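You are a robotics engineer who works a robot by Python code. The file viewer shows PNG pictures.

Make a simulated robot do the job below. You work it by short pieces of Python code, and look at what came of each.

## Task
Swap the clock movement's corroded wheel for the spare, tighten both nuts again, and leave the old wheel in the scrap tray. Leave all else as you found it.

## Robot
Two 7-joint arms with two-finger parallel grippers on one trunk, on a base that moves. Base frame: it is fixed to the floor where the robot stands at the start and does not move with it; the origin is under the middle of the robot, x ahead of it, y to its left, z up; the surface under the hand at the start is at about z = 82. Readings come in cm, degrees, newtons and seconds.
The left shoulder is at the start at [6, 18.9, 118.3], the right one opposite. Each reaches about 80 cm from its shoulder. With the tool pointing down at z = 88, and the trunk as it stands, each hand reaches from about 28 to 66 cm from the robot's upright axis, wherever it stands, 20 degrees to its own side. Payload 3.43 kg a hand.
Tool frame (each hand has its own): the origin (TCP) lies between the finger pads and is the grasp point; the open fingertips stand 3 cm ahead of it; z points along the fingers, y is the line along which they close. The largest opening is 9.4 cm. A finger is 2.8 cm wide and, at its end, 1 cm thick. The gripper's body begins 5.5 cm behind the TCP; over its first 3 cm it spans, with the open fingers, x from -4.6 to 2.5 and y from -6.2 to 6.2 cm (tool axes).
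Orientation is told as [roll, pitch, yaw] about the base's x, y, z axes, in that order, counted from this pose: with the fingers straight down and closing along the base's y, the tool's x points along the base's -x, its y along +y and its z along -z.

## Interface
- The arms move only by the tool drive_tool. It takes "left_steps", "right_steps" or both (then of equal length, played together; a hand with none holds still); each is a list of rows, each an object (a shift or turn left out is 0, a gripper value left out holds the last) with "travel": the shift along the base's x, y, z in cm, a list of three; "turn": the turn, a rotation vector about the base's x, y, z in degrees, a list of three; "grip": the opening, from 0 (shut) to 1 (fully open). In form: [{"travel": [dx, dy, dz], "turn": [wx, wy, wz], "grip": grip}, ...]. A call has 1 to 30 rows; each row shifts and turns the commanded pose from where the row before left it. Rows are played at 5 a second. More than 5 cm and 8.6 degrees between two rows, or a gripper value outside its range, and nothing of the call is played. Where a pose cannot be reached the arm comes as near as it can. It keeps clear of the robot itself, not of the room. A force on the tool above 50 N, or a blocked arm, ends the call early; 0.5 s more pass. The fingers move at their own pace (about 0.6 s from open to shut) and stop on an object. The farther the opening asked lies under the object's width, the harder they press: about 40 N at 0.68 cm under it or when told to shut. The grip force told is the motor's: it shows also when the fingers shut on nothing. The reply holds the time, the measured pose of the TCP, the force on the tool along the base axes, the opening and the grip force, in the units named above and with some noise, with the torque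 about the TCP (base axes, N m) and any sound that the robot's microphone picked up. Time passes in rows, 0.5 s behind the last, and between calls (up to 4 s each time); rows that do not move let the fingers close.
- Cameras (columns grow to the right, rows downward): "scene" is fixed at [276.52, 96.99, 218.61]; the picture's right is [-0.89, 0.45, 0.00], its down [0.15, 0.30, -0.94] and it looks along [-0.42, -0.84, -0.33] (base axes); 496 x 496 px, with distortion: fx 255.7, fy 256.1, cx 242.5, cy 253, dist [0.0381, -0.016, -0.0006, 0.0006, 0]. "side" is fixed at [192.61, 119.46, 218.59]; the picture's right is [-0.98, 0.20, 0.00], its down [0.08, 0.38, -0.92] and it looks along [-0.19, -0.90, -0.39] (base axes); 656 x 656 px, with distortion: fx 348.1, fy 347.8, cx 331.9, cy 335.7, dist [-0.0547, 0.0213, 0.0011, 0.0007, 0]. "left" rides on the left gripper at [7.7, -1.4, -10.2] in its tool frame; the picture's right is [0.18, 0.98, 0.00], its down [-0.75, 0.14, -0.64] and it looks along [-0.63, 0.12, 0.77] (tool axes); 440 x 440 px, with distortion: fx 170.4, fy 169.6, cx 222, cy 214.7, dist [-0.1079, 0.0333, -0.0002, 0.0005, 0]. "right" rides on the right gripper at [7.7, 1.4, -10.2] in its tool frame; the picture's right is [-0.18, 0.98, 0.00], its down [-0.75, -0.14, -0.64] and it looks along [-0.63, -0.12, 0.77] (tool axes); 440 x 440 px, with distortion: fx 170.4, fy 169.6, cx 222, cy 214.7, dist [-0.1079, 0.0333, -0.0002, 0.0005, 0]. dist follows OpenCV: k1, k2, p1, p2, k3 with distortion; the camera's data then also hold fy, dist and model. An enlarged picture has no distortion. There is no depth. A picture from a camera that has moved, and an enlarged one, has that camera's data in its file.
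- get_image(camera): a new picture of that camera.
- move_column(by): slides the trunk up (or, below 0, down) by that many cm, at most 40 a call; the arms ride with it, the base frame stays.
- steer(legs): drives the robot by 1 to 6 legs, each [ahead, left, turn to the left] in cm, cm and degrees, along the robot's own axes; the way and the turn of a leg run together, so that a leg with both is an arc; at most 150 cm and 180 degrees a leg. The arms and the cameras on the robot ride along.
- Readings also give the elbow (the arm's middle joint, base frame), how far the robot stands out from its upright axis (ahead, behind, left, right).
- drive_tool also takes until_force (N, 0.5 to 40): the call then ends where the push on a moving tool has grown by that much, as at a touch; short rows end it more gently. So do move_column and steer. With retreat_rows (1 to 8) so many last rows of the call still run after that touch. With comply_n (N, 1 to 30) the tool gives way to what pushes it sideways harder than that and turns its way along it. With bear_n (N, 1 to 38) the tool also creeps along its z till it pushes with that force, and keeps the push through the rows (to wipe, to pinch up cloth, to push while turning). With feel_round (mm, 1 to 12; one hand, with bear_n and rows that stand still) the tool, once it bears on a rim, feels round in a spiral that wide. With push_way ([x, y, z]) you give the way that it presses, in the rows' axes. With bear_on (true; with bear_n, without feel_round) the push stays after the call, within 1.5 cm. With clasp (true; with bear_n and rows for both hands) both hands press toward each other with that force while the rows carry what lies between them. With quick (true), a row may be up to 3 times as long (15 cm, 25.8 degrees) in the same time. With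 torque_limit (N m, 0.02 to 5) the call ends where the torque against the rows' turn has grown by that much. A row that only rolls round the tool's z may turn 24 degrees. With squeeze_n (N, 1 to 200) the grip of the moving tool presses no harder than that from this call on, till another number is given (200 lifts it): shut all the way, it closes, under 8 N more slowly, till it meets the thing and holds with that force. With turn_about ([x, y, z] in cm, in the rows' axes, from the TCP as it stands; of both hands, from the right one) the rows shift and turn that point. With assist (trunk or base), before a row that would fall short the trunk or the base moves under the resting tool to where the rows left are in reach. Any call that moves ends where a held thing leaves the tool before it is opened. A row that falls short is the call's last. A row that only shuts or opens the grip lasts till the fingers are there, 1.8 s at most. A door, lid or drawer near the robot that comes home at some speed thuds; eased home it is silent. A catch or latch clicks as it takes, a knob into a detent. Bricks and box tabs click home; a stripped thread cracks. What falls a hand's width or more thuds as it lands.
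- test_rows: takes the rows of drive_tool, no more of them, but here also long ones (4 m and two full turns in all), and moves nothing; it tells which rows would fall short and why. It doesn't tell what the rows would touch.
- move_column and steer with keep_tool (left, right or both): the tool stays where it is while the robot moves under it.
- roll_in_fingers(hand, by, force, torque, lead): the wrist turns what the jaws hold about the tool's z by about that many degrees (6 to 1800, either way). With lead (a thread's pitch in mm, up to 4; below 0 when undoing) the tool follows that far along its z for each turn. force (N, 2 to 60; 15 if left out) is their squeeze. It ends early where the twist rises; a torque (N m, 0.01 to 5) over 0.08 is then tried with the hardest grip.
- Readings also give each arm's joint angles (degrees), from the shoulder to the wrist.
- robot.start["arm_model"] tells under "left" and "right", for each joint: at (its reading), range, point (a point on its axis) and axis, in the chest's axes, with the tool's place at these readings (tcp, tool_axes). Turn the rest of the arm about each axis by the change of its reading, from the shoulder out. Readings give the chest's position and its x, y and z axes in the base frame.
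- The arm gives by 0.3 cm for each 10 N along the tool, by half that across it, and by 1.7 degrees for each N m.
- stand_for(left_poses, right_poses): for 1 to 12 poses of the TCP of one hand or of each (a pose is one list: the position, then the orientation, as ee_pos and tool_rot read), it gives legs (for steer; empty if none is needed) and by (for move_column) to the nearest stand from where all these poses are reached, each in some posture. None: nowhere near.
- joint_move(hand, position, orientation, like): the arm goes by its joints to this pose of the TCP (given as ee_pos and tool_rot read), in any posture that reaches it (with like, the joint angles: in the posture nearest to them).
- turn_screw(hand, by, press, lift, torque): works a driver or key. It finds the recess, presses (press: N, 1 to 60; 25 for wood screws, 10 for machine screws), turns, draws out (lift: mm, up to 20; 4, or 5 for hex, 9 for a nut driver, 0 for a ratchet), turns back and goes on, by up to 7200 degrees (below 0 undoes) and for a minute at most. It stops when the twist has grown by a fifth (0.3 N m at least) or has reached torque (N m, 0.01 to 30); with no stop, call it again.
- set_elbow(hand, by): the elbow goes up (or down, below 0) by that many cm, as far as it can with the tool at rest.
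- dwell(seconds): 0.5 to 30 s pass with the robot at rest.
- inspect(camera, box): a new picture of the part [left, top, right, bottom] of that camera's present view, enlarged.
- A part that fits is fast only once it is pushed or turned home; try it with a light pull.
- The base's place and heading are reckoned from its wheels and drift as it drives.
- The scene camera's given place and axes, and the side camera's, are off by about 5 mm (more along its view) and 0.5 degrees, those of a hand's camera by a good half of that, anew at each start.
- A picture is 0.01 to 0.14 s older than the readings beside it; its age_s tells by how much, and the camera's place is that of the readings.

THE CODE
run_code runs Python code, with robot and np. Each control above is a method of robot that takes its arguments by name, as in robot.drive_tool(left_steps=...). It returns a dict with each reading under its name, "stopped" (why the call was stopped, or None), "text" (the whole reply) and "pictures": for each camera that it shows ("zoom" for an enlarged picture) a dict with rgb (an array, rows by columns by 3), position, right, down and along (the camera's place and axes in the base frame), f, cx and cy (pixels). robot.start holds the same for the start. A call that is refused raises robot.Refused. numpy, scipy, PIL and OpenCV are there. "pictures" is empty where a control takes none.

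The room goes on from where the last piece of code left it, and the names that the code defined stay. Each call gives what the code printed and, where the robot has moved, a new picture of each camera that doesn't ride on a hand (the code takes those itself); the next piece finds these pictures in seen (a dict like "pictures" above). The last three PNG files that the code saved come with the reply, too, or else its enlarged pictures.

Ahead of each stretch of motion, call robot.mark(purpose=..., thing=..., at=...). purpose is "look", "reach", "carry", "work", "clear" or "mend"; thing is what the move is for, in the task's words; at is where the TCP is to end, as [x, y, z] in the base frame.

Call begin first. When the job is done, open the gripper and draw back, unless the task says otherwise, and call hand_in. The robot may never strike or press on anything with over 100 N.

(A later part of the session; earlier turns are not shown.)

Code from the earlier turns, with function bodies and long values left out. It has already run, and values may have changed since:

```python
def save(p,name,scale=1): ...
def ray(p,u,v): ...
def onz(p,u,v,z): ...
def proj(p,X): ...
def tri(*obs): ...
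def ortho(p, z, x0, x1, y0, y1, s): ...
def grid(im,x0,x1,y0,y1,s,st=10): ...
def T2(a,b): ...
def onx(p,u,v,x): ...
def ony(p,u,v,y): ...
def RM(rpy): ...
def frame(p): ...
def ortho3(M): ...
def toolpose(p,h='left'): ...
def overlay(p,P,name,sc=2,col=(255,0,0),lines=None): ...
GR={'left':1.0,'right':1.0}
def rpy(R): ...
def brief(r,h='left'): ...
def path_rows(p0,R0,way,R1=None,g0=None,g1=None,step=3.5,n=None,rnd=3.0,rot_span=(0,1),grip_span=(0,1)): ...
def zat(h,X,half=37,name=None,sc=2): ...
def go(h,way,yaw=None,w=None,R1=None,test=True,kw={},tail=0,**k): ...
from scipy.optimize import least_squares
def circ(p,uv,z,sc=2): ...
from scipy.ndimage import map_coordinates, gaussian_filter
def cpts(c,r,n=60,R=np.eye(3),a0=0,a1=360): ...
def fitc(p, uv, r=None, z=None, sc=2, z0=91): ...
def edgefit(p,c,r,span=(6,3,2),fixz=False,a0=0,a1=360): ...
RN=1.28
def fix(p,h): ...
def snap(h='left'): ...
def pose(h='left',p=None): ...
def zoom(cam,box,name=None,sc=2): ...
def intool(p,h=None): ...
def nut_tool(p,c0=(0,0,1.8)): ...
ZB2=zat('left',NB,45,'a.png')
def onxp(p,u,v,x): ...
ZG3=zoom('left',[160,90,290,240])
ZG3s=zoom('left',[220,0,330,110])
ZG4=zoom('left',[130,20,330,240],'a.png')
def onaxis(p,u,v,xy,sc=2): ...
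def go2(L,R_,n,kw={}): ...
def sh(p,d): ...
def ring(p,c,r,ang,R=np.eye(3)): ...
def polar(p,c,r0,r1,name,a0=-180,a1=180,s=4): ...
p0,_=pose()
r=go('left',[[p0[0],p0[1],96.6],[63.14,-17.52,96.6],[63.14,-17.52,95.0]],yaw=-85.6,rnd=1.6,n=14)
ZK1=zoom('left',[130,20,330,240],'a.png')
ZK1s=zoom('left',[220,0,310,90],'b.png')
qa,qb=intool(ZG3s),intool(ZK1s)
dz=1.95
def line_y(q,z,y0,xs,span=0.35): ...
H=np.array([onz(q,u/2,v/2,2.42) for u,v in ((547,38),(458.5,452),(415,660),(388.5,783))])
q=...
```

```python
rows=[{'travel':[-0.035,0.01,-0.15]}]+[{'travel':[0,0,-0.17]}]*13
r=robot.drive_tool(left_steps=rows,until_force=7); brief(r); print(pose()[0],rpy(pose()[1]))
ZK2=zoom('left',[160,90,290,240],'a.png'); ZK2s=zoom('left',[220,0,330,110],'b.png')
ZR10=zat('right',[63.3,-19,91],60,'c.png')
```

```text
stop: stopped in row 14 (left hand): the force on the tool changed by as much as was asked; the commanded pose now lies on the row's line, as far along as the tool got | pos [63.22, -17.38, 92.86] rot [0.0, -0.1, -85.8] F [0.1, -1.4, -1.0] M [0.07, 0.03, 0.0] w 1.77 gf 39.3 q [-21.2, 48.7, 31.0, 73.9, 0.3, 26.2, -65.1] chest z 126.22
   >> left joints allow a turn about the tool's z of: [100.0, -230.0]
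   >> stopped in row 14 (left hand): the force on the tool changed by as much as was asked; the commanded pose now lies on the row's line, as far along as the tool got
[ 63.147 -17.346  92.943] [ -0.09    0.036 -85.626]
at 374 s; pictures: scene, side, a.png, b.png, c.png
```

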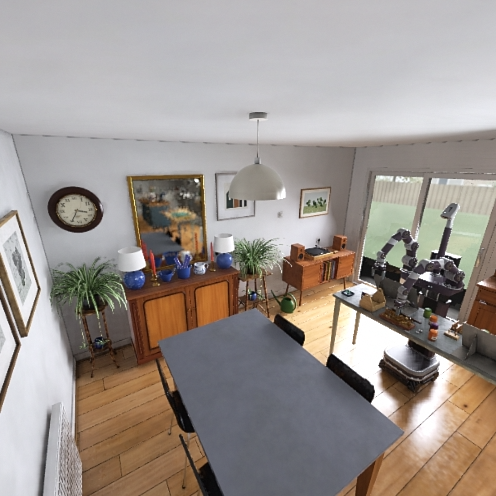

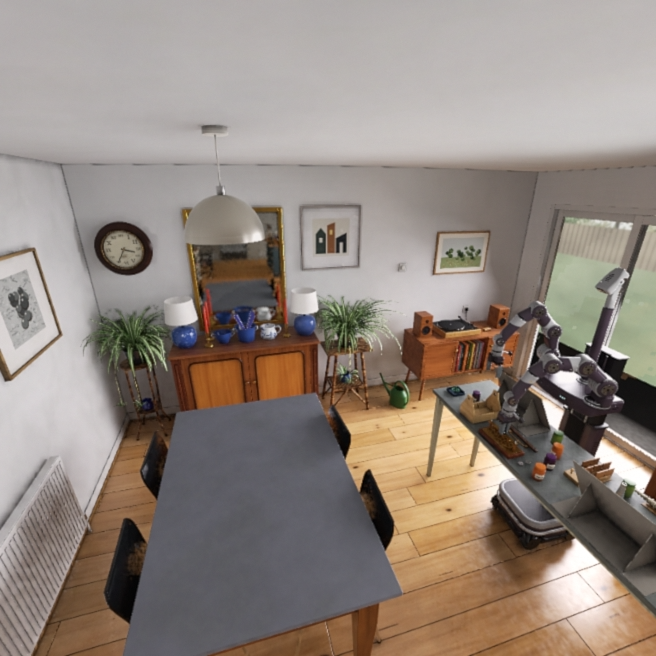

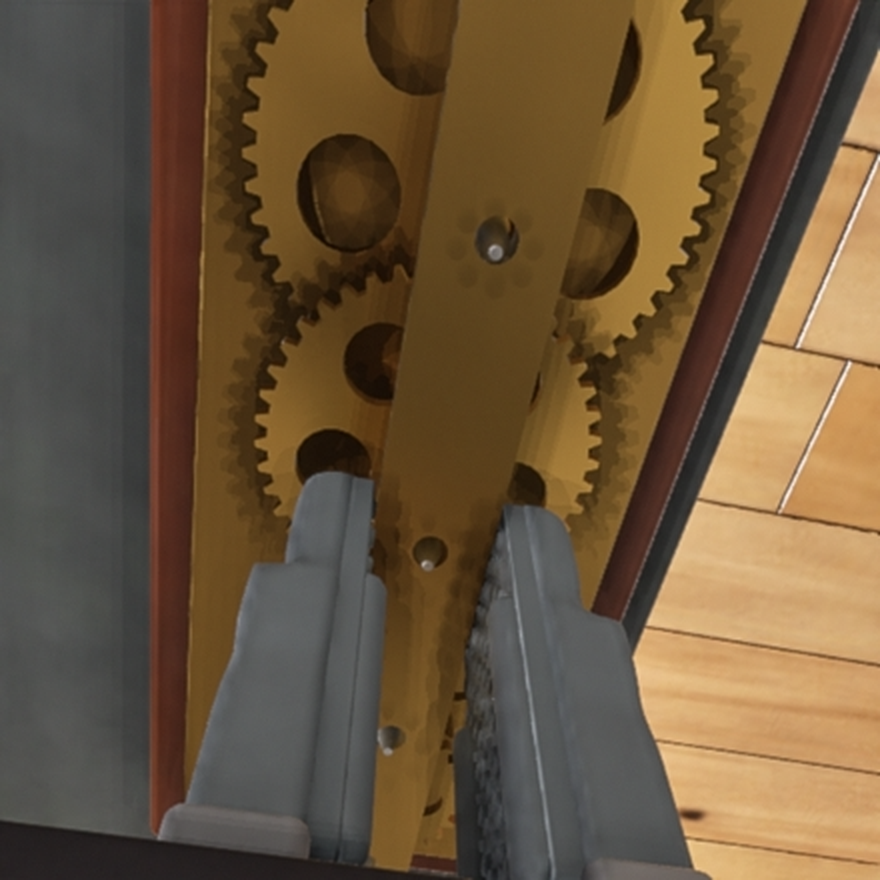

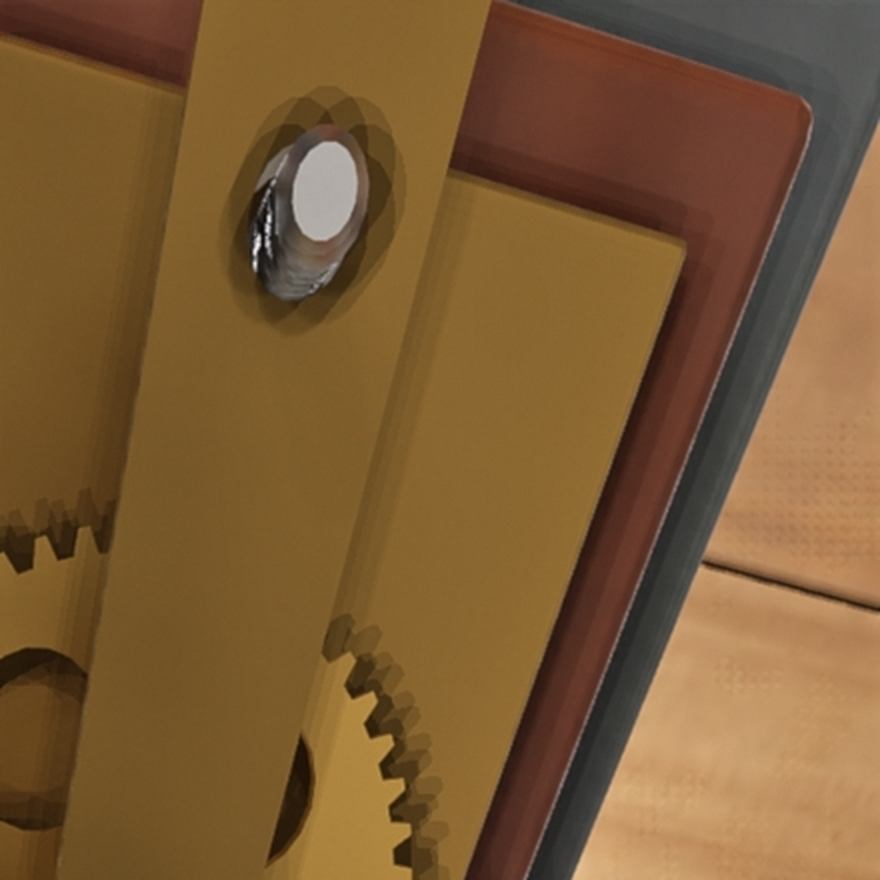

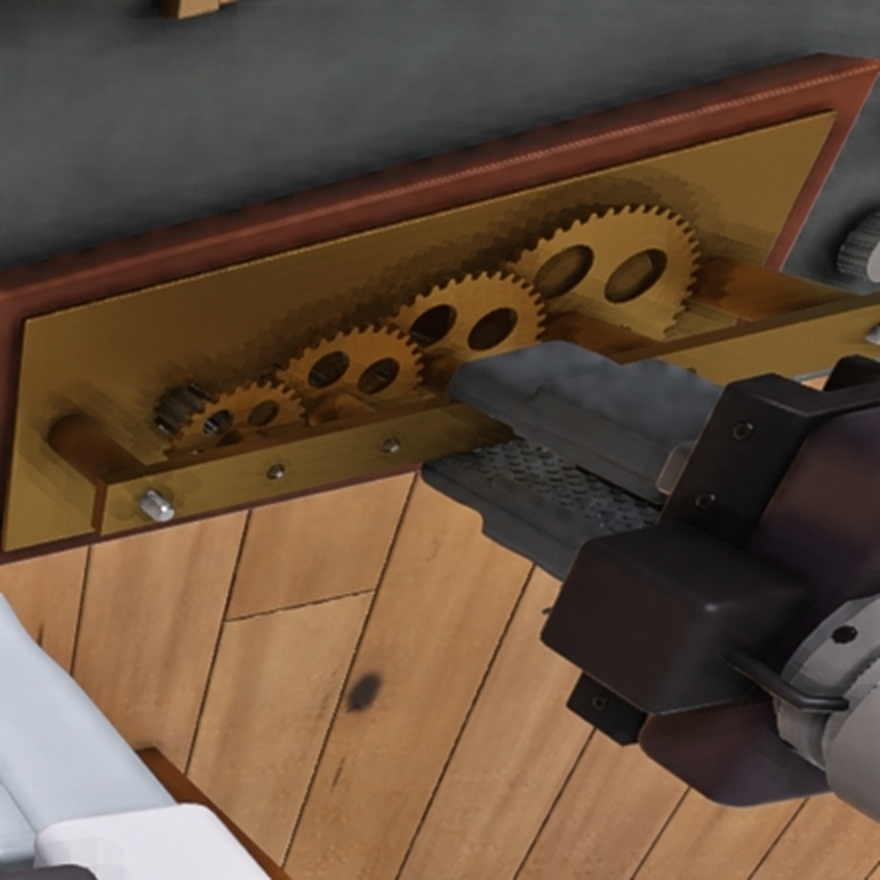

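```python
robot.mark(purpose='clear',thing='bridge',at=[63.15,-17.4,92.9])
r=robot.drive_tool(left_steps=[{'grip':3.7/9.4}]); GR['left']=3.7/9.4; brief(r)
robot.mark(purpose='reach',thing='far nut',at=[58.65,0.5,85.3])
p0,_=pose()
r=go('left',[[p0[0],p0[1],97.5],[58.65,0.5,97.5],[58.65,0.5,88.0]],yaw=4,rnd=2.6,n=20,rot_span=(0.1,0.8))
ZN1=zat('left',[58.65,0.5,83.5],45,'a.png'); cB=edgefit(ZN1,[58.65,0.5,83.5],RN,span=(14,6,2)); print(cB)
ZR11=zat('right',[63.3,-18,91],65,'b.png')
```

```text
stop: None | pos [63.17, -17.36, 92.87] rot [-0.1, -0.1, -85.6] F [-0.9, -0.6, -0.7] M [-0.01, 0.0, 0.02] w 3.68 gf 0.0 q [-21.3, 48.5, 31.1, 74.1, 0.2, 26.2, -65.0] chest z 126.22
   >> left joints allow a turn about the tool's z of: [100.0, -230.0]
stop: None | pos [58.79, 0.48, 88.04] rot [0.0, 0.3, 3.9] F [-0.6, -0.5, -0.1] M [0.01, -0.02, 0.01] w 3.68 gf 0.0 q [3.4, 46.6, 40.4, 82.0, -0.2, 11.3, 0.3] chest z 126.27
   >> left joints allow a turn about the tool's z of: [170.0, -170.0]
   cam pose [58.579  0.439 88.019] [0.094 0.326 3.869]
(array([58.618,  0.392, 83.396]), 0.0037167629185381745)
at 379 s; pictures: scene, side, a.png, b.png
```

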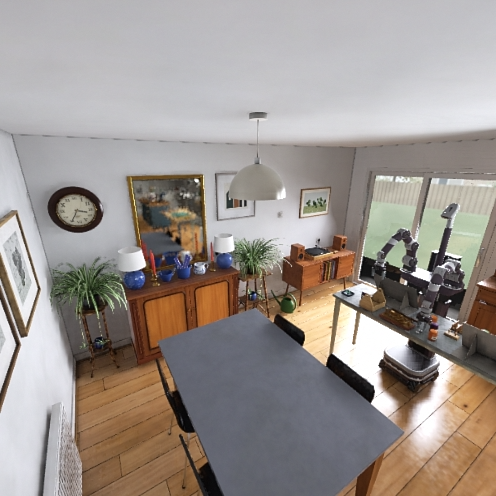

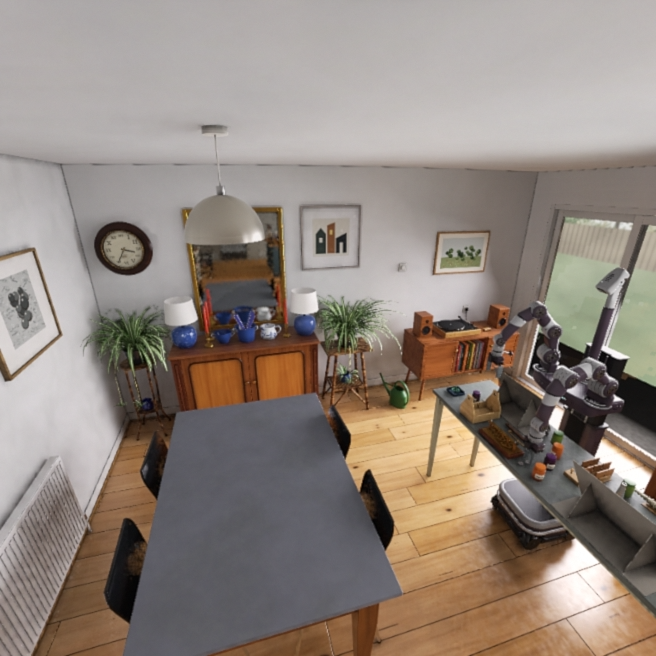

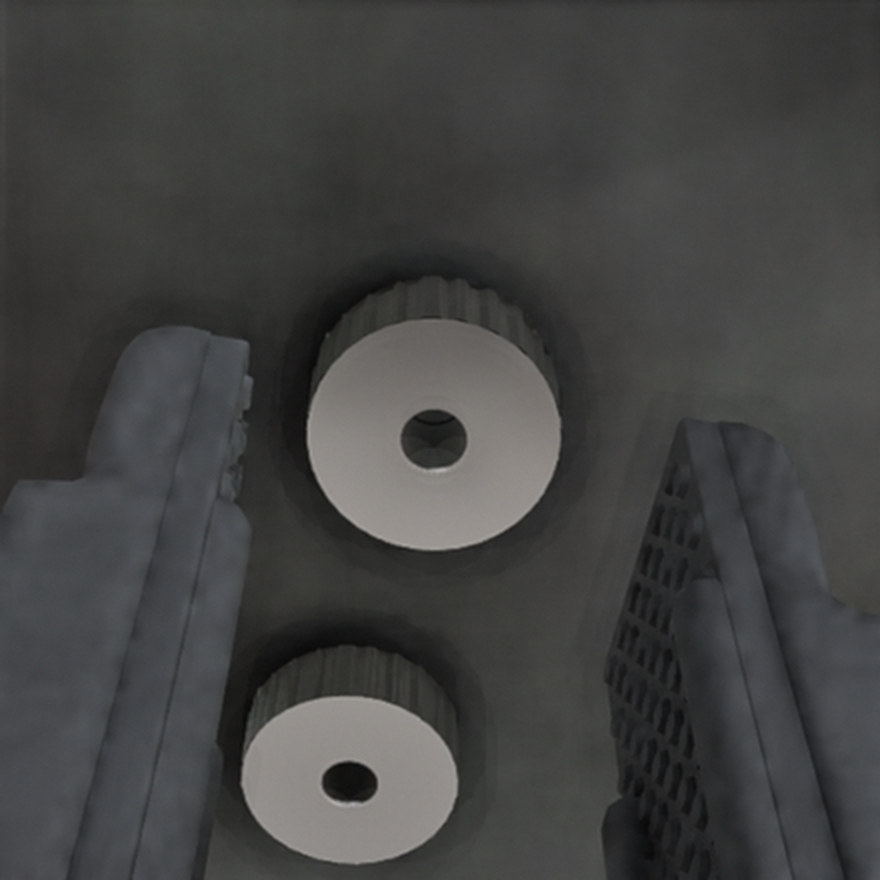

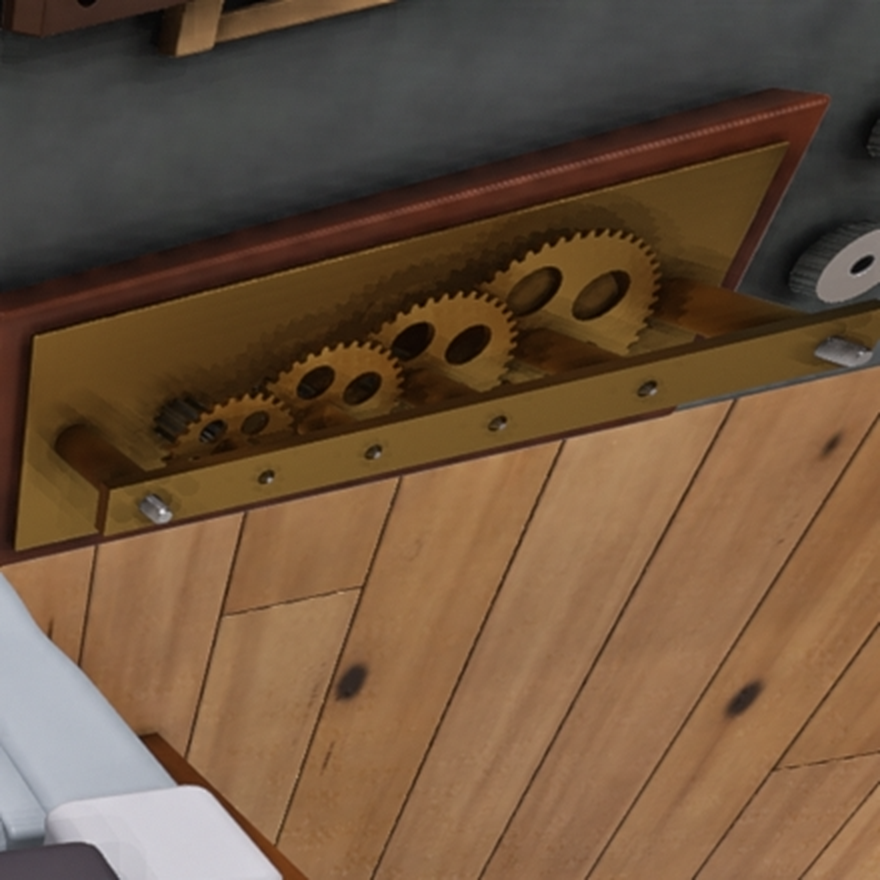

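```python
c=cB[0]
r=go('left',[[c[0],c[1],c[2]+1.82]],yaw=4,n=4)
ZN2=zat('left',pose()[0]-[0,0,1.7],45,'a.png'); c,e=nut_tool(ZN2); print(c,e)
```

```text
stop: None | pos [58.77, 0.4, 85.14] rot [-0.2, -0.1, 3.9] F [-0.4, -0.5, 0.1] M [0.02, -0.02, 0.0] w 3.68 gf 0.1 q [3.4, 52.0, 40.6, 78.1, 1.1, 9.3, -1.0] chest z 126.27
   >> left joints allow a turn about the tool's z of: [170.0, -170.0]
   cam pose [58.698  0.429 85.153] [-0.197  0.017  3.855]
[0.049 0.007 1.803] 0.004287903989611874
at 380 s; pictures: scene, side, a.png
```

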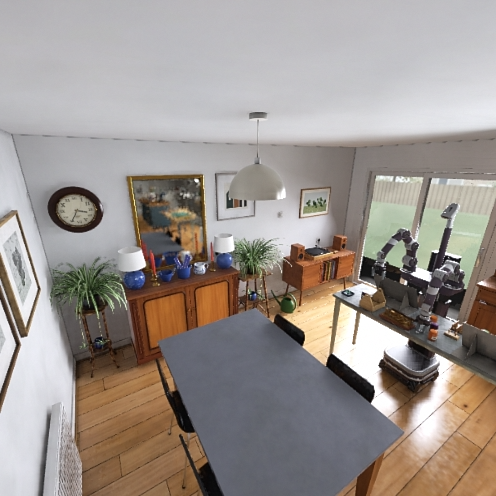

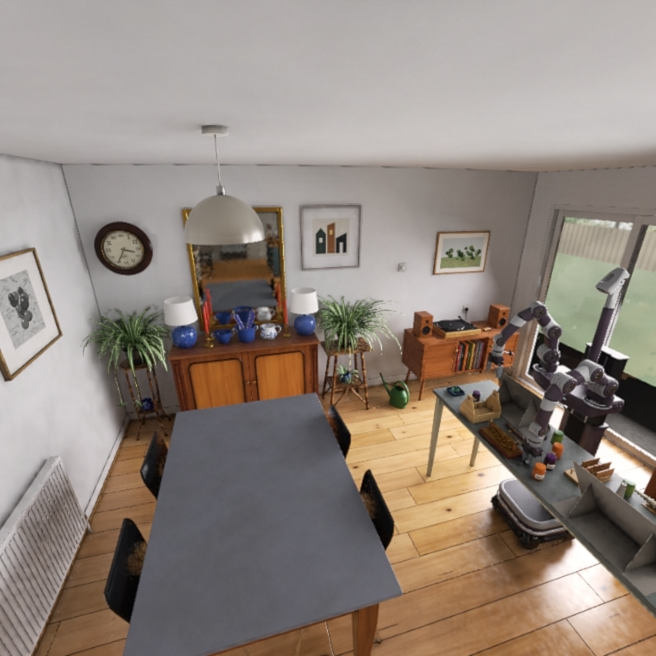

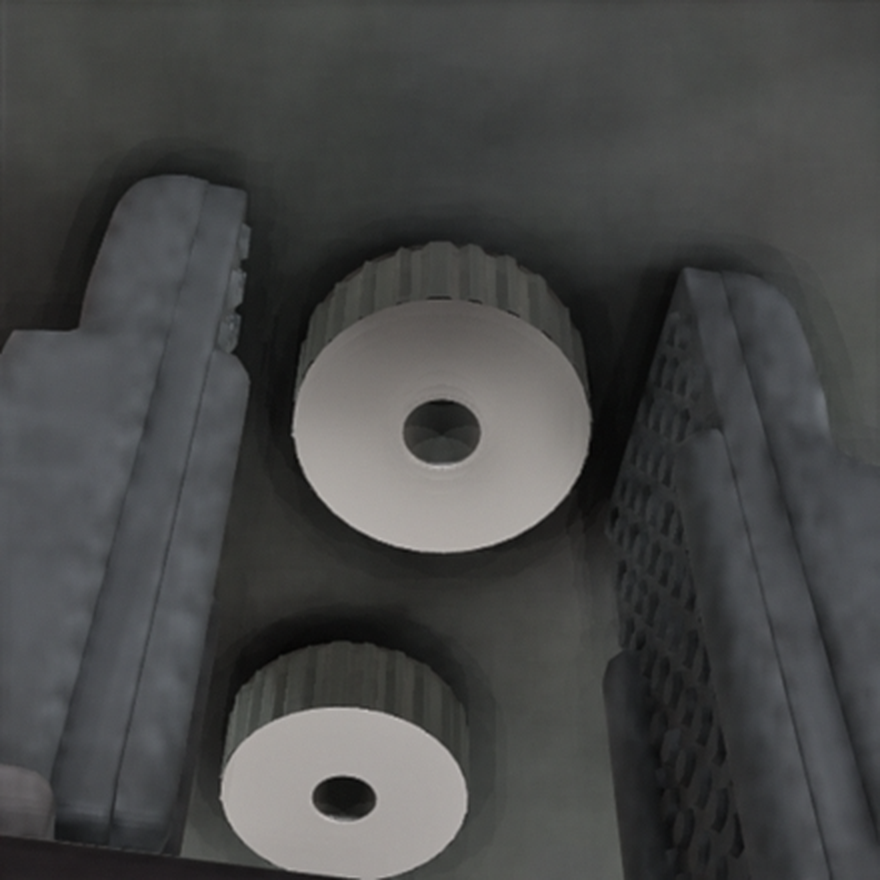

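```python
r=robot.drive_tool(left_steps=[{'grip':0.0}]); GR['left']=0; brief(r)
robot.mark(purpose='carry',thing='far nut',at=[63.9,-27.55,94.2])
p0,_=pose()
r=go('left',[[p0[0],p0[1],99],[63.9,-27.55,99],[63.9,-27.55,97.7]],yaw=4,rnd=3.5,n=18)
ZN3=zoom('left',[180,125,290,215],'a.png')
ZN3b=zat('left',pose()[0]-[0,0,1.7],45); print(nut_tool(ZN3b))
```

```text
stop: None | pos [58.73, 0.49, 85.22] rot [0.0, -0.2, 4.2] F [-1.0, -0.8, 0.3] M [-0.04, -0.04, 0.0] w 2.38 gf 40.2 q [3.2, 51.9, 40.6, 78.3, -0.7, 9.0, 1.3] chest z 126.27
   >> left joints allow a turn about the tool's z of: [170.0, -170.0]
stop: None | pos [63.89, -27.66, 97.81] rot [0.0, -0.2, 4.2] F [1.4, 0.0, 0.3] M [-0.04, -0.01, -0.01] w 2.38 gf 40.1 q [-32.5, 51.4, 23.4, 65.6, -0.3, 39.4, 36.5] chest z 126.31
   >> left joints allow a turn about the tool's z of: [200.0, -130.0]
   cam pose [ 63.928 -27.791  97.581] [ 0.181 -0.195  4.23 ]
(array([ 0.002, -0.008,  1.782]), 0.008710809715815948)
at 385 s; pictures: scene, side, a.png
```

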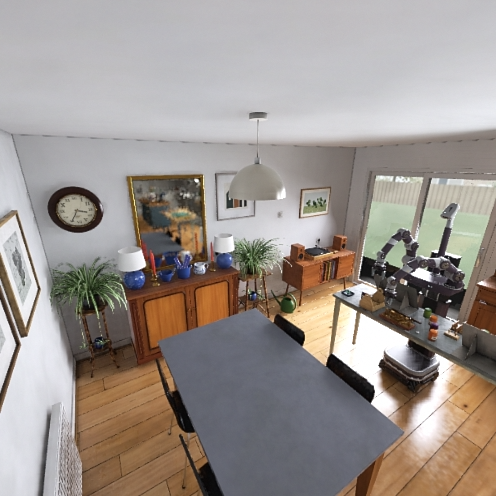

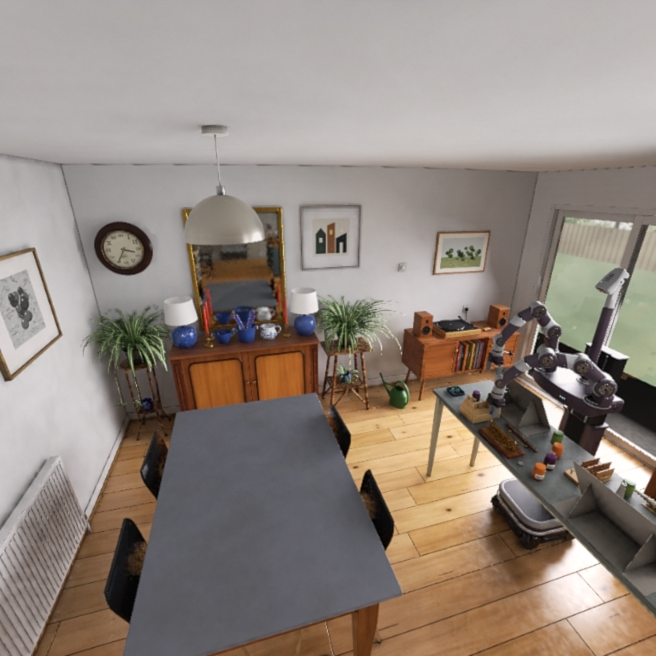

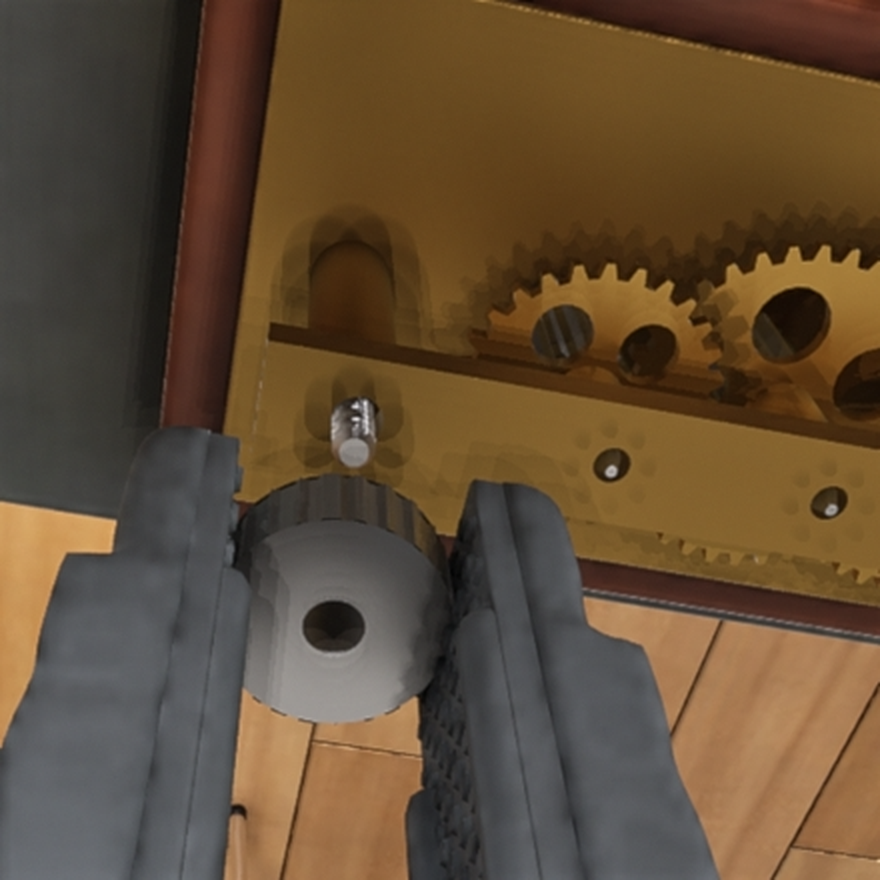

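```python
T=ZN3['T']
for dz in (6.9,7.05,7.2):
    P=[onz(ZN3,u/2,v/2,T[2]-dz) for u,v in ((830,510),(611,470))]; s=onz(ZN3,354/2,451/2,T[2]-dz+0.75); pb=P[1]+(P[1]-P[0])/np.linalg.norm(P[1]-P[0])*3.68
    print(dz,np.linalg.norm(P[0]-P[1]),'stud',s-T,np.linalg.norm((s-P[1])[:2]),'from pins',pb-T, 'corner',onz(ZN3,269/2,341/2,T[2]-dz-0.25)-s)
print('ref corner',onz(ZB2,286/2,252/2,ZB2['T'][2]-3.3)-ZB2['T'])
```

```text
6.9 3.298618186773989 stud [-0.035  0.278 -6.15 ] 3.692269020467031 from pins [-0.093  0.286 -6.9  ] corner [-0.774 -1.376 -1.   ]
7.05 3.327604330434172 stud [ 0.032  0.299 -6.3  ] 3.724053417426567 from pins [-0.031  0.338 -7.05 ] corner [-0.784 -1.389 -1.   ]
7.2 3.3565904740943515 stud [ 0.1    0.319 -6.45 ] 3.755840246398806 from pins [ 0.031  0.39  -7.2  ] corner [-0.795 -1.402 -1.   ]
ref corner [-0.769 -1.438 -3.3  ]
at 385 s; pictures: none, as the robot has not moved
```

```python
r=go('left',[T+[0.02,0.29,-1.5],T+[0.02,0.29,-2.75]],yaw=4,n=5,rnd=0.6)
ZN4=zoom('left',[180,135,290,225],'a.png')
```

```text
stop: None | pos [63.89, -27.24, 94.93] rot [-0.4, -0.2, 3.7] F [0.2, 0.1, -0.4] M [-0.01, -0.01, -0.02] w 2.38 gf 40.0 q [-32.0, 54.6, 24.3, 64.2, 0.4, 36.4, 35.0] chest z 126.31
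   >> left joints allow a turn about the tool's z of: [200.0, -130.0]
   cam pose [ 63.958 -27.462  94.881] [-0.414 -0.229  3.74 ]
at 386 s; pictures: scene, side, a.png
```

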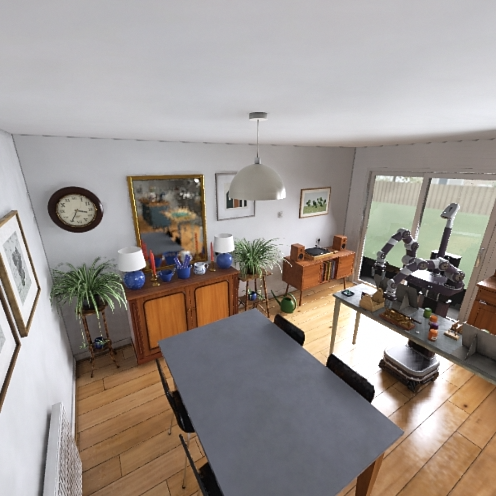

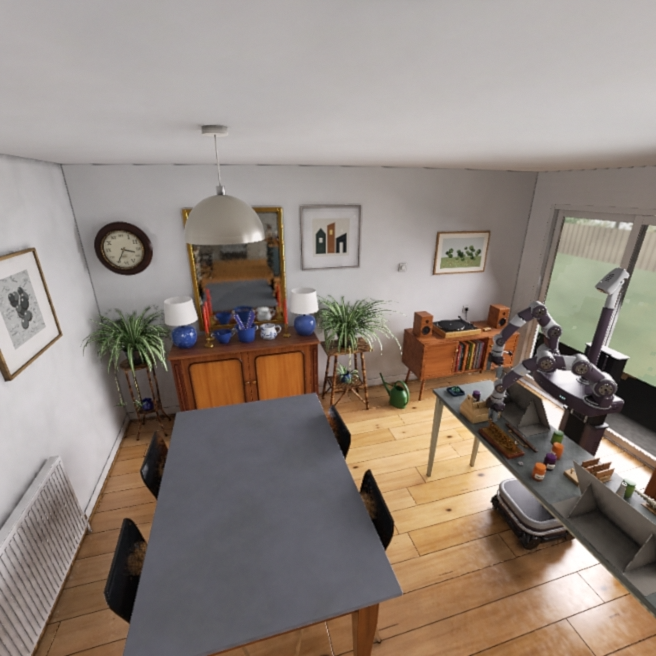

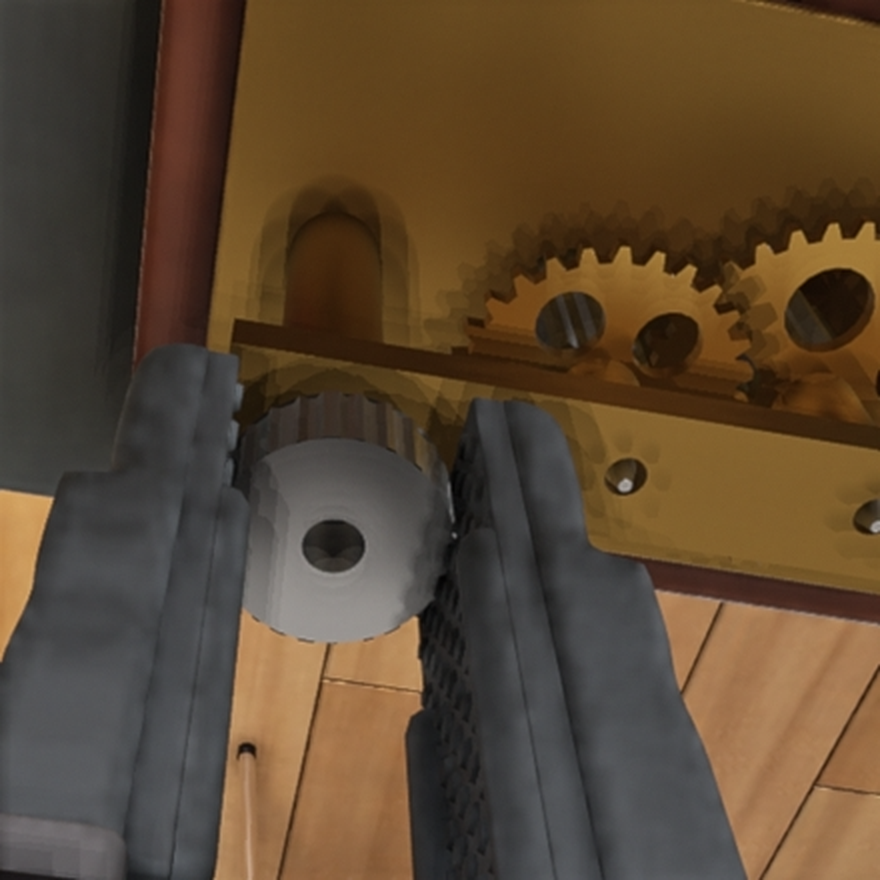

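```python
T=ZN4['T']; nb=ZN4['R']@[0.02,0,3.2]
P0=[onz(ZN3,u/2,v/2,ZN3['T'][2]-7.05) for u,v in ((830,510),(611,470))]; s0=onz(ZN3,354/2,451/2,ZN3['T'][2]-6.3); k0=onz(ZN3,269/2,341/2,ZN3['T'][2]-7.3)
for dz in (4.1,4.25,4.4):
    P=[onz(ZN4,u/2,v/2,T[2]-dz) for u,v in ((877,526),(625,485))]; k=onz(ZN4,232/2,345/2,T[2]-dz-0.25)
    print(dz,np.linalg.norm(P[0]-P[1]),np.linalg.norm((P[1]-k)[:2]),'ref',np.linalg.norm((P0[1]-k0)[:2]),'stud via p4',P[1]+s0-P0[1]-T-nb,'via corner',k+s0-k0-T-nb)
```

```text
4.1 3.2928711103960517 5.057710947279981 ref 5.121565736885942 stud via p4 [-0.001 -0.113 -0.15 ] via corner [ 0.016 -0.05  -0.15 ]
4.25 3.327460454174215 5.11100978548528 ref 5.121565736885942 stud via p4 [ 0.074 -0.056 -0.3  ] via corner [ 0.085 -0.047 -0.3  ]
4.4 3.3620497979523787 5.164308895185525 ref 5.121565736885942 stud via p4 [ 0.148  0.    -0.45 ] via corner [ 0.153 -0.043 -0.45 ]
at 386 s; pictures: none, as the robot has not moved
```

```python
rows=[{'travel':[0.08,-0.06,-0.1],'turn':[0.25,0.15,0]}]+[{'travel':[0,0,-0.12]}]*10
r=robot.drive_tool(left_steps=rows,until_force=5); brief(r); print(pose()[0],rpy(pose()[1]))
ZN5=zoom('left',[180,135,290,225],'a.png')
```

```text
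stop: stopped in row 9 (left hand): the force on the tool changed by as much as was asked; the commanded pose now lies on the row's line, as far along as the tool got | pos [63.95, -27.51, 94.12] rot [-0.1, 0.3, 3.7] F [-1.5, 0.4, -1.5] M [0.03, 0.03, 0.01] w 2.38 gf 39.9 q [-32.1, 56.8, 23.7, 62.5, 0.4, 37.2, 35.0] chest z 126.31
   >> left joints allow a turn about the tool's z of: [200.0, -130.0]
   >> stopped in row 9 (left hand): the force on the tool changed by as much as was asked; the commanded pose now lies on the row's line, as far along as the tool got
[ 63.902 -27.643  93.988] [0.03  0.396 3.717]
at 389 s; pictures: scene, side, a.png
```

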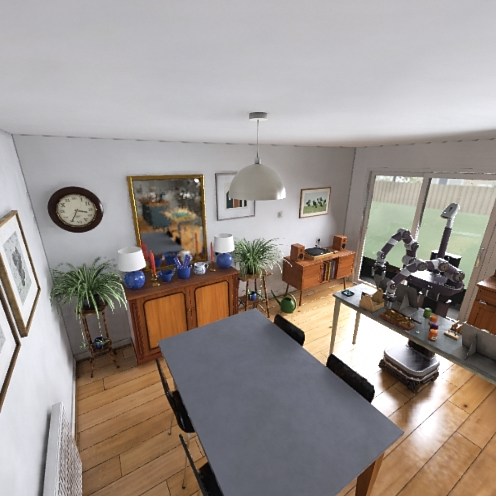

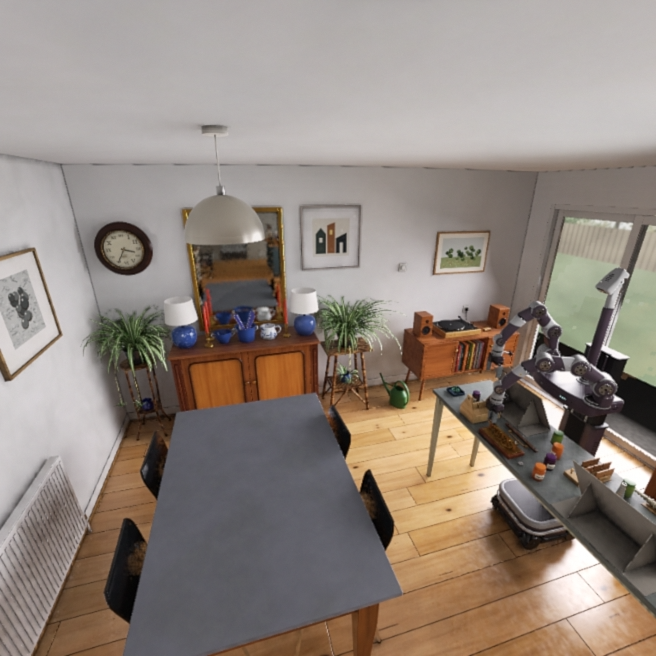

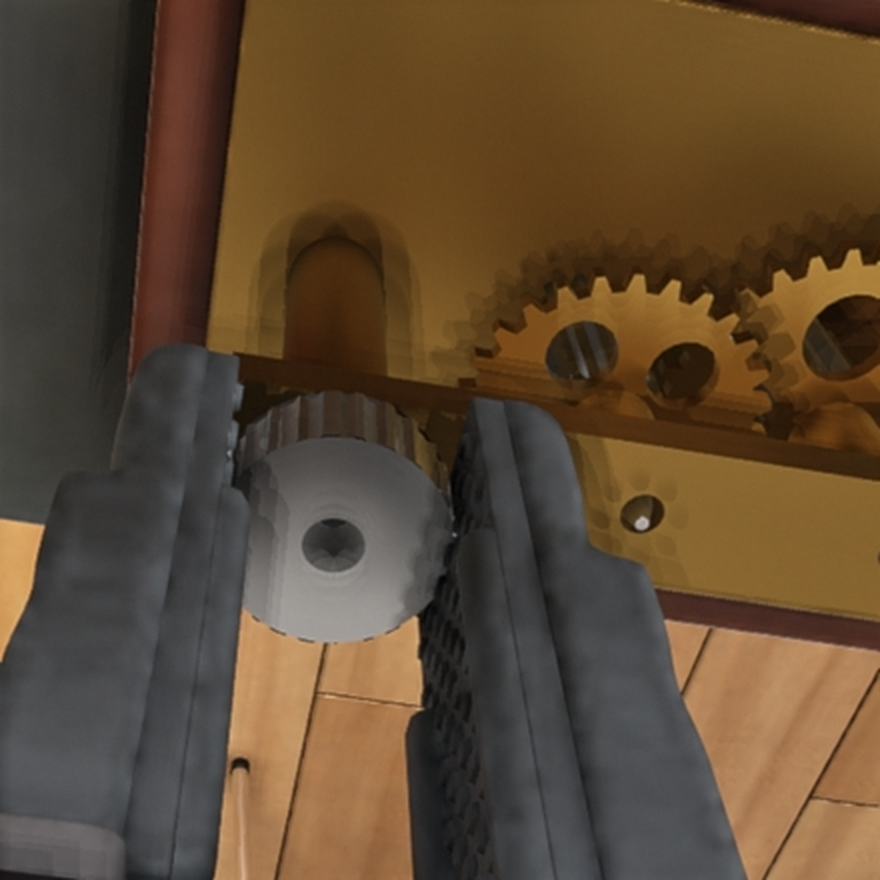

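```python
robot.mark(purpose='work',thing='far nut',at=[63.9,-27.6,93.65])
r=robot.roll_in_fingers(hand='left',by=1800,force=15,torque=0.3,lead=1.0); brief(r)
print(pose()[0],rpy(pose()[1]))
ZN6=zat('left',pose()[0]-[0,0,1.7],45,'a.png'); c,e=nut_tool(ZN6); print(c,e,ZN6['T']+ZN6['R']@c)
ZR12=zat('right',[63.8,-26,91],37,'b.png')
```

```text
stop: None | pos [64.07, -27.48, 93.79] rot [-0.7, -0.1, -177.2] F [0.4, -0.6, 0.1] M [-0.02, -0.01, 0.0] w 3.84 gf 0.1 q [-32.4, 56.8, 24.5, 61.6, -0.7, 37.5, -144.6] chest z 126.31
   >> fingers rolled: 1080.0
   >> strokes: 7
[ 64.024 -27.406  93.903] [  -0.53    -0.114 -177.163]
[0.083 0.005 1.837] 0.008501518375399364 [ 64.102 -27.39   92.066]
at 447 s; pictures: scene, side, a.png, b.png
```

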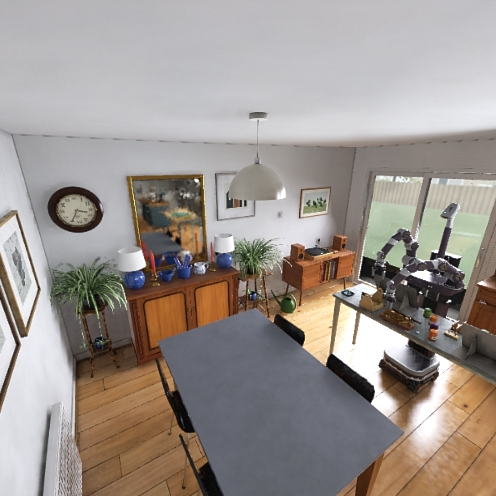

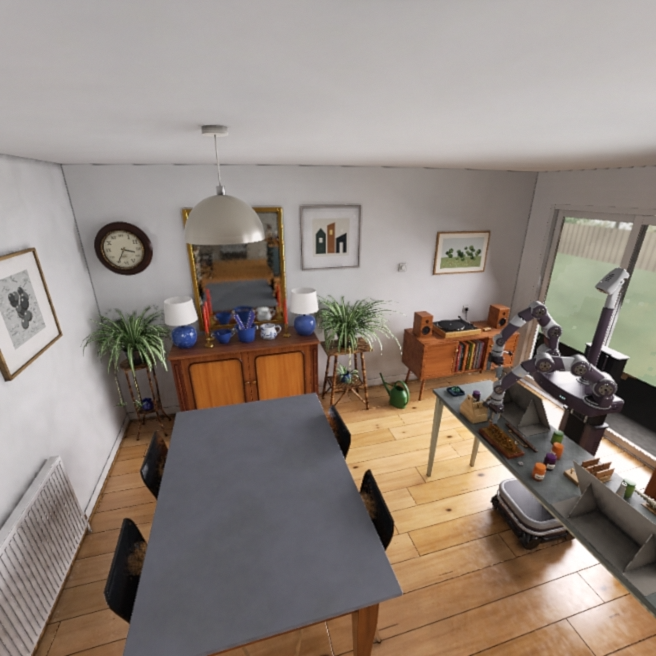

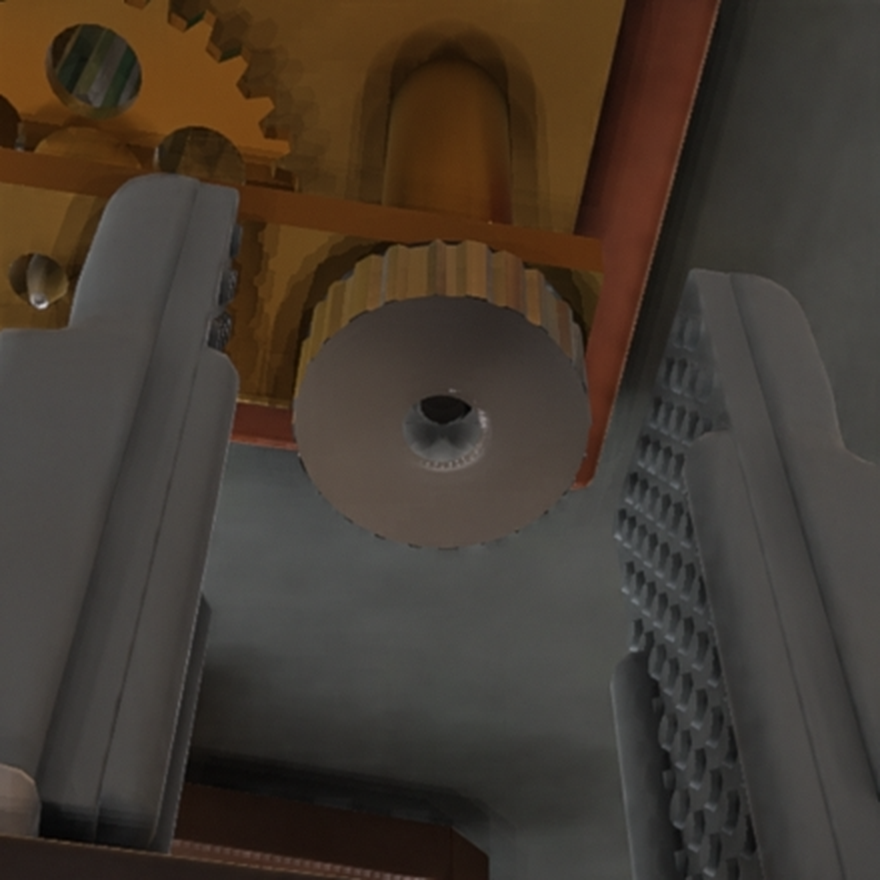

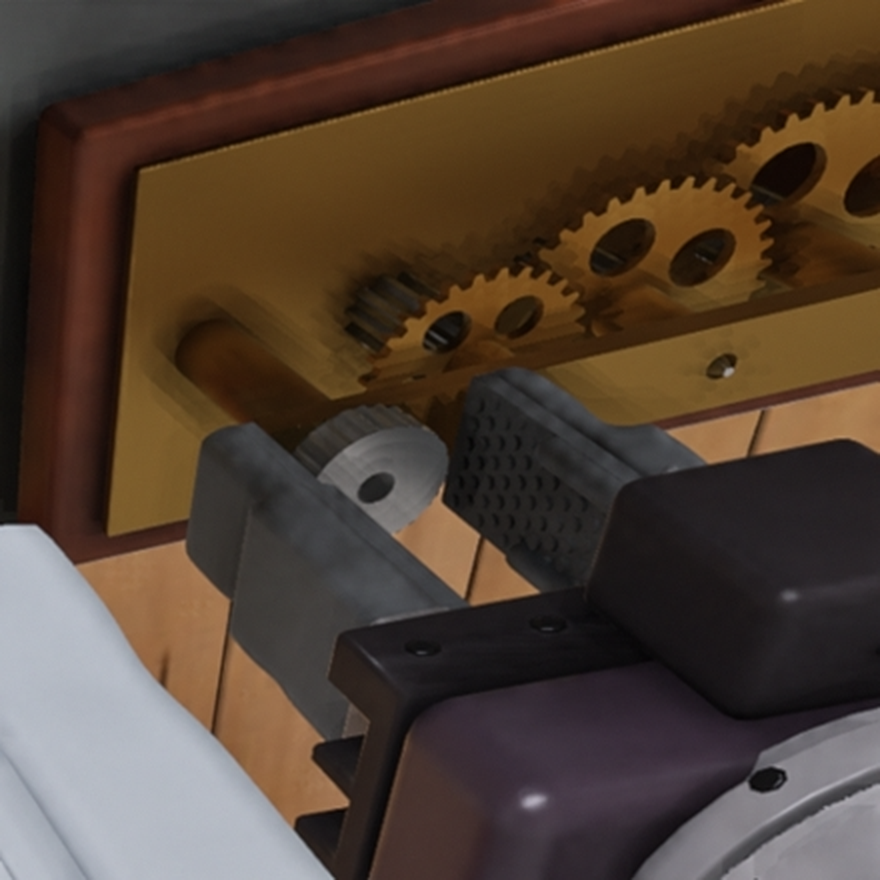

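```python
r=robot.roll_in_fingers(hand='left',by=1080,force=15,torque=0.3,lead=1.0); brief(r)
print(pose()[0],rpy(pose()[1]))
ZN7=zat('left',pose()[0]-[0,0,1.7],45,'a.png'); c,e=nut_tool(ZN7); print(c,e,ZN7['T']+ZN7['R']@c)
ZR13=zat('right',[63.8,-26,91],37,'b.png')
```

```text
stop: the twist at the wrist rose to the torque asked for | pos [64.13, -27.58, 93.8] rot [-0.5, 0.5, -98.0] F [-0.4, 0.0, 0.7] M [0.0, 0.0, 0.02] w 3.8 gf 0.1 q [-32.3, 57.2, 24.3, 61.0, -0.5, 38.1, -65.6] chest z 126.31
   >> fingers rolled: 459.0
   >> strokes: 5
   >> stopped: the twist at the wrist rose to the torque asked for
[ 63.913 -27.535  93.718] [ -0.477   0.528 -98.004]
[ 0.147 -0.042  1.875] 0.005221279170137594 [ 63.879 -27.364  91.845]
at 493 s; pictures: scene, side, a.png, b.png
```

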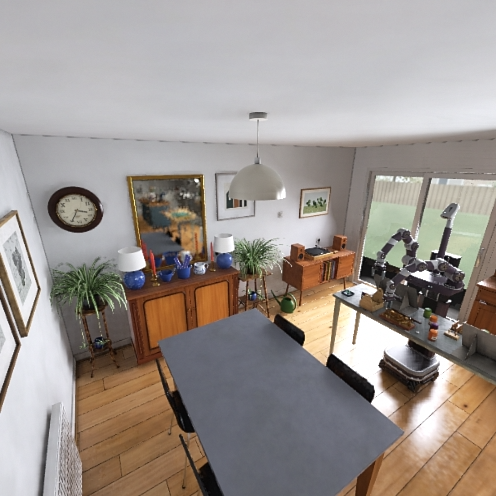

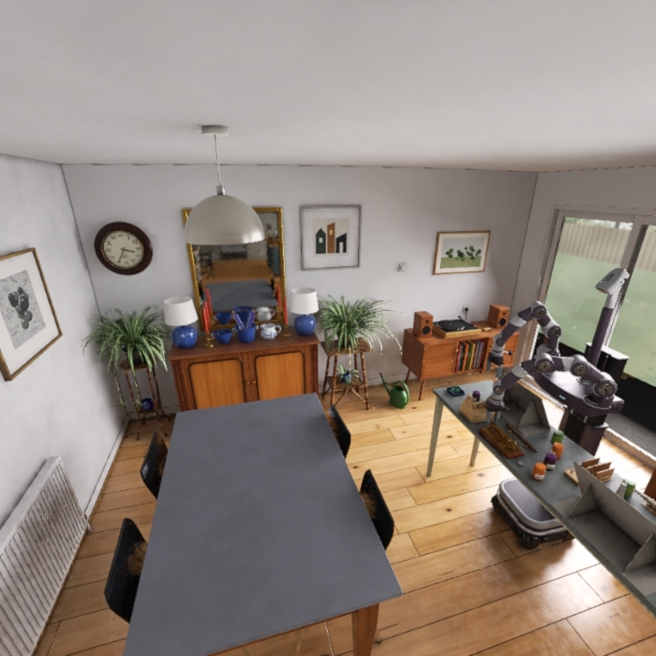

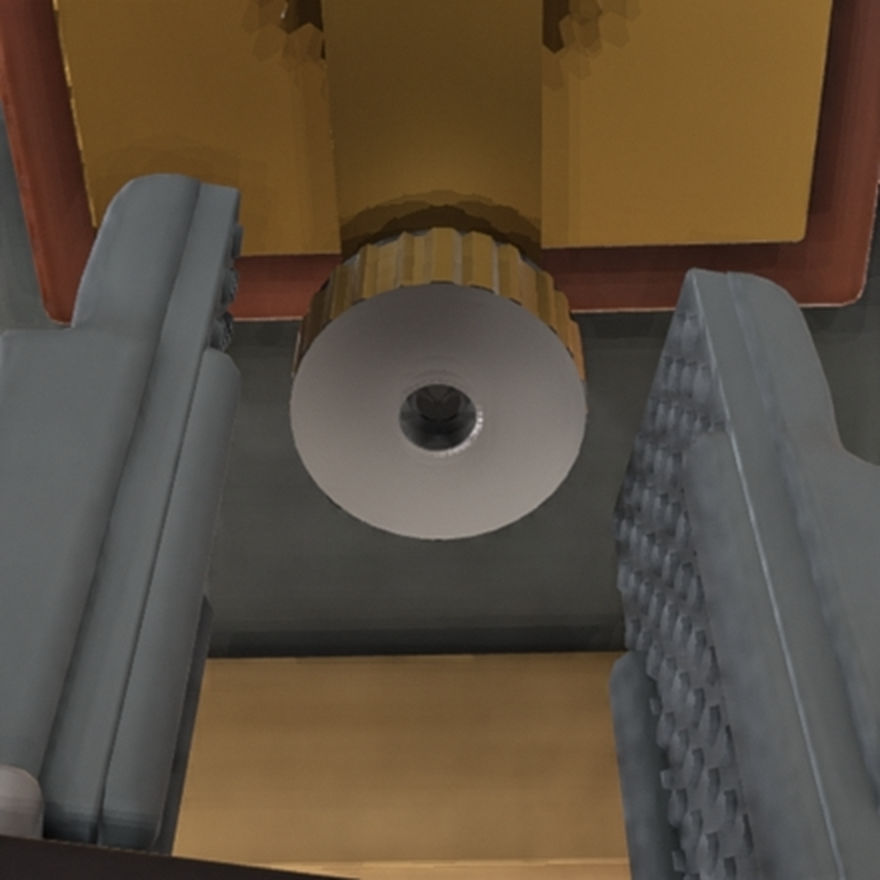

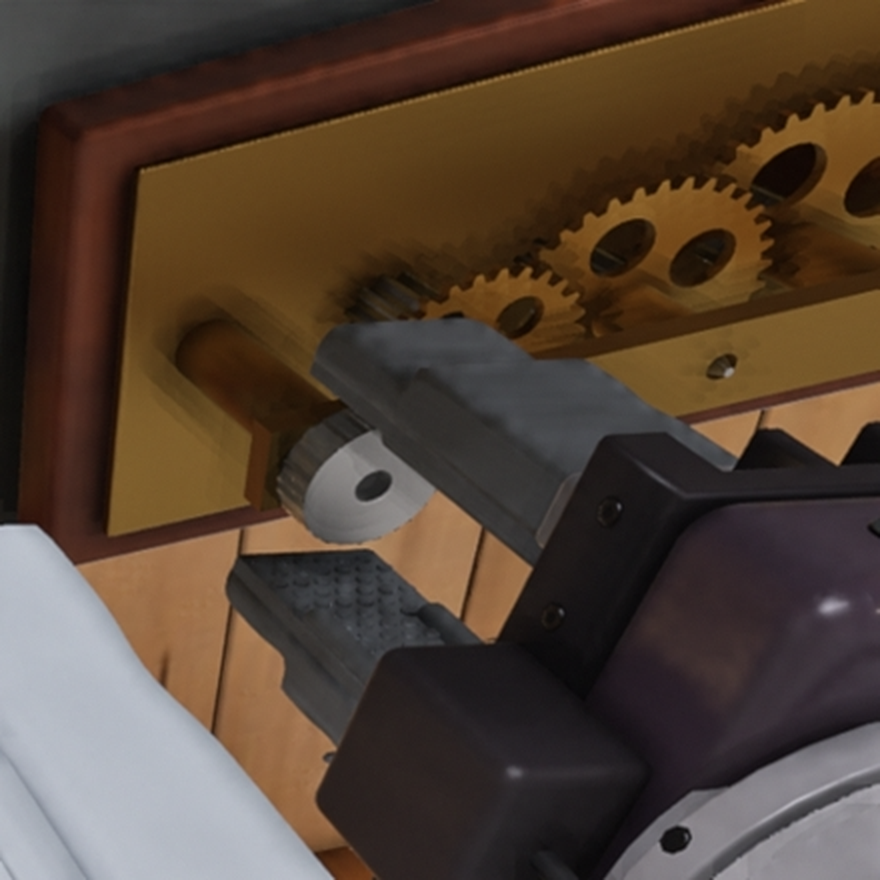

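```python
GR['left']=3.8/9.4
cA=edgefit(ZN2,onz(ZN2,344/2,799/2,83.35),RN,span=(8,4,2)); print(cA)
robot.mark(purpose='reach',thing='near nut',at=[63.35,0.5,85.2])
p0,_=pose()
r=go('left',[[p0[0],p0[1],98],[63.35,0.52,98],[63.35,0.52,88.0]],yaw=4,w=3.7,rnd=2.8,n=22,rot_span=(0.1,0.82))
ZM1=zat('left',[63.35,0.5,83.4],45,'a.png'); cA=edgefit(ZM1,[63.35,0.5,83.4],RN,span=(14,6,2)); print(cA)
```

```text
(array([63.236,  0.564, 83.327]), 0.004324869972216927)
stop: None | pos [63.39, 0.65, 88.03] rot [0.4, -0.2, 4.3] F [0.1, -0.6, 0.5] M [0.03, -0.01, 0.0] w 3.8 gf 0.0 q [2.8, 52.0, 36.2, 72.7, -1.1, 18.9, 2.0] chest z 126.16
   >> left joints allow a turn about the tool's z of: [170.0, -170.0]
   cam pose [63.397  0.59  88.057] [ 0.337 -0.065  4.116]
(array([63.312,  0.627, 83.419]), 0.0013233377193414553)
at 498 s; pictures: scene, side, a.png
```

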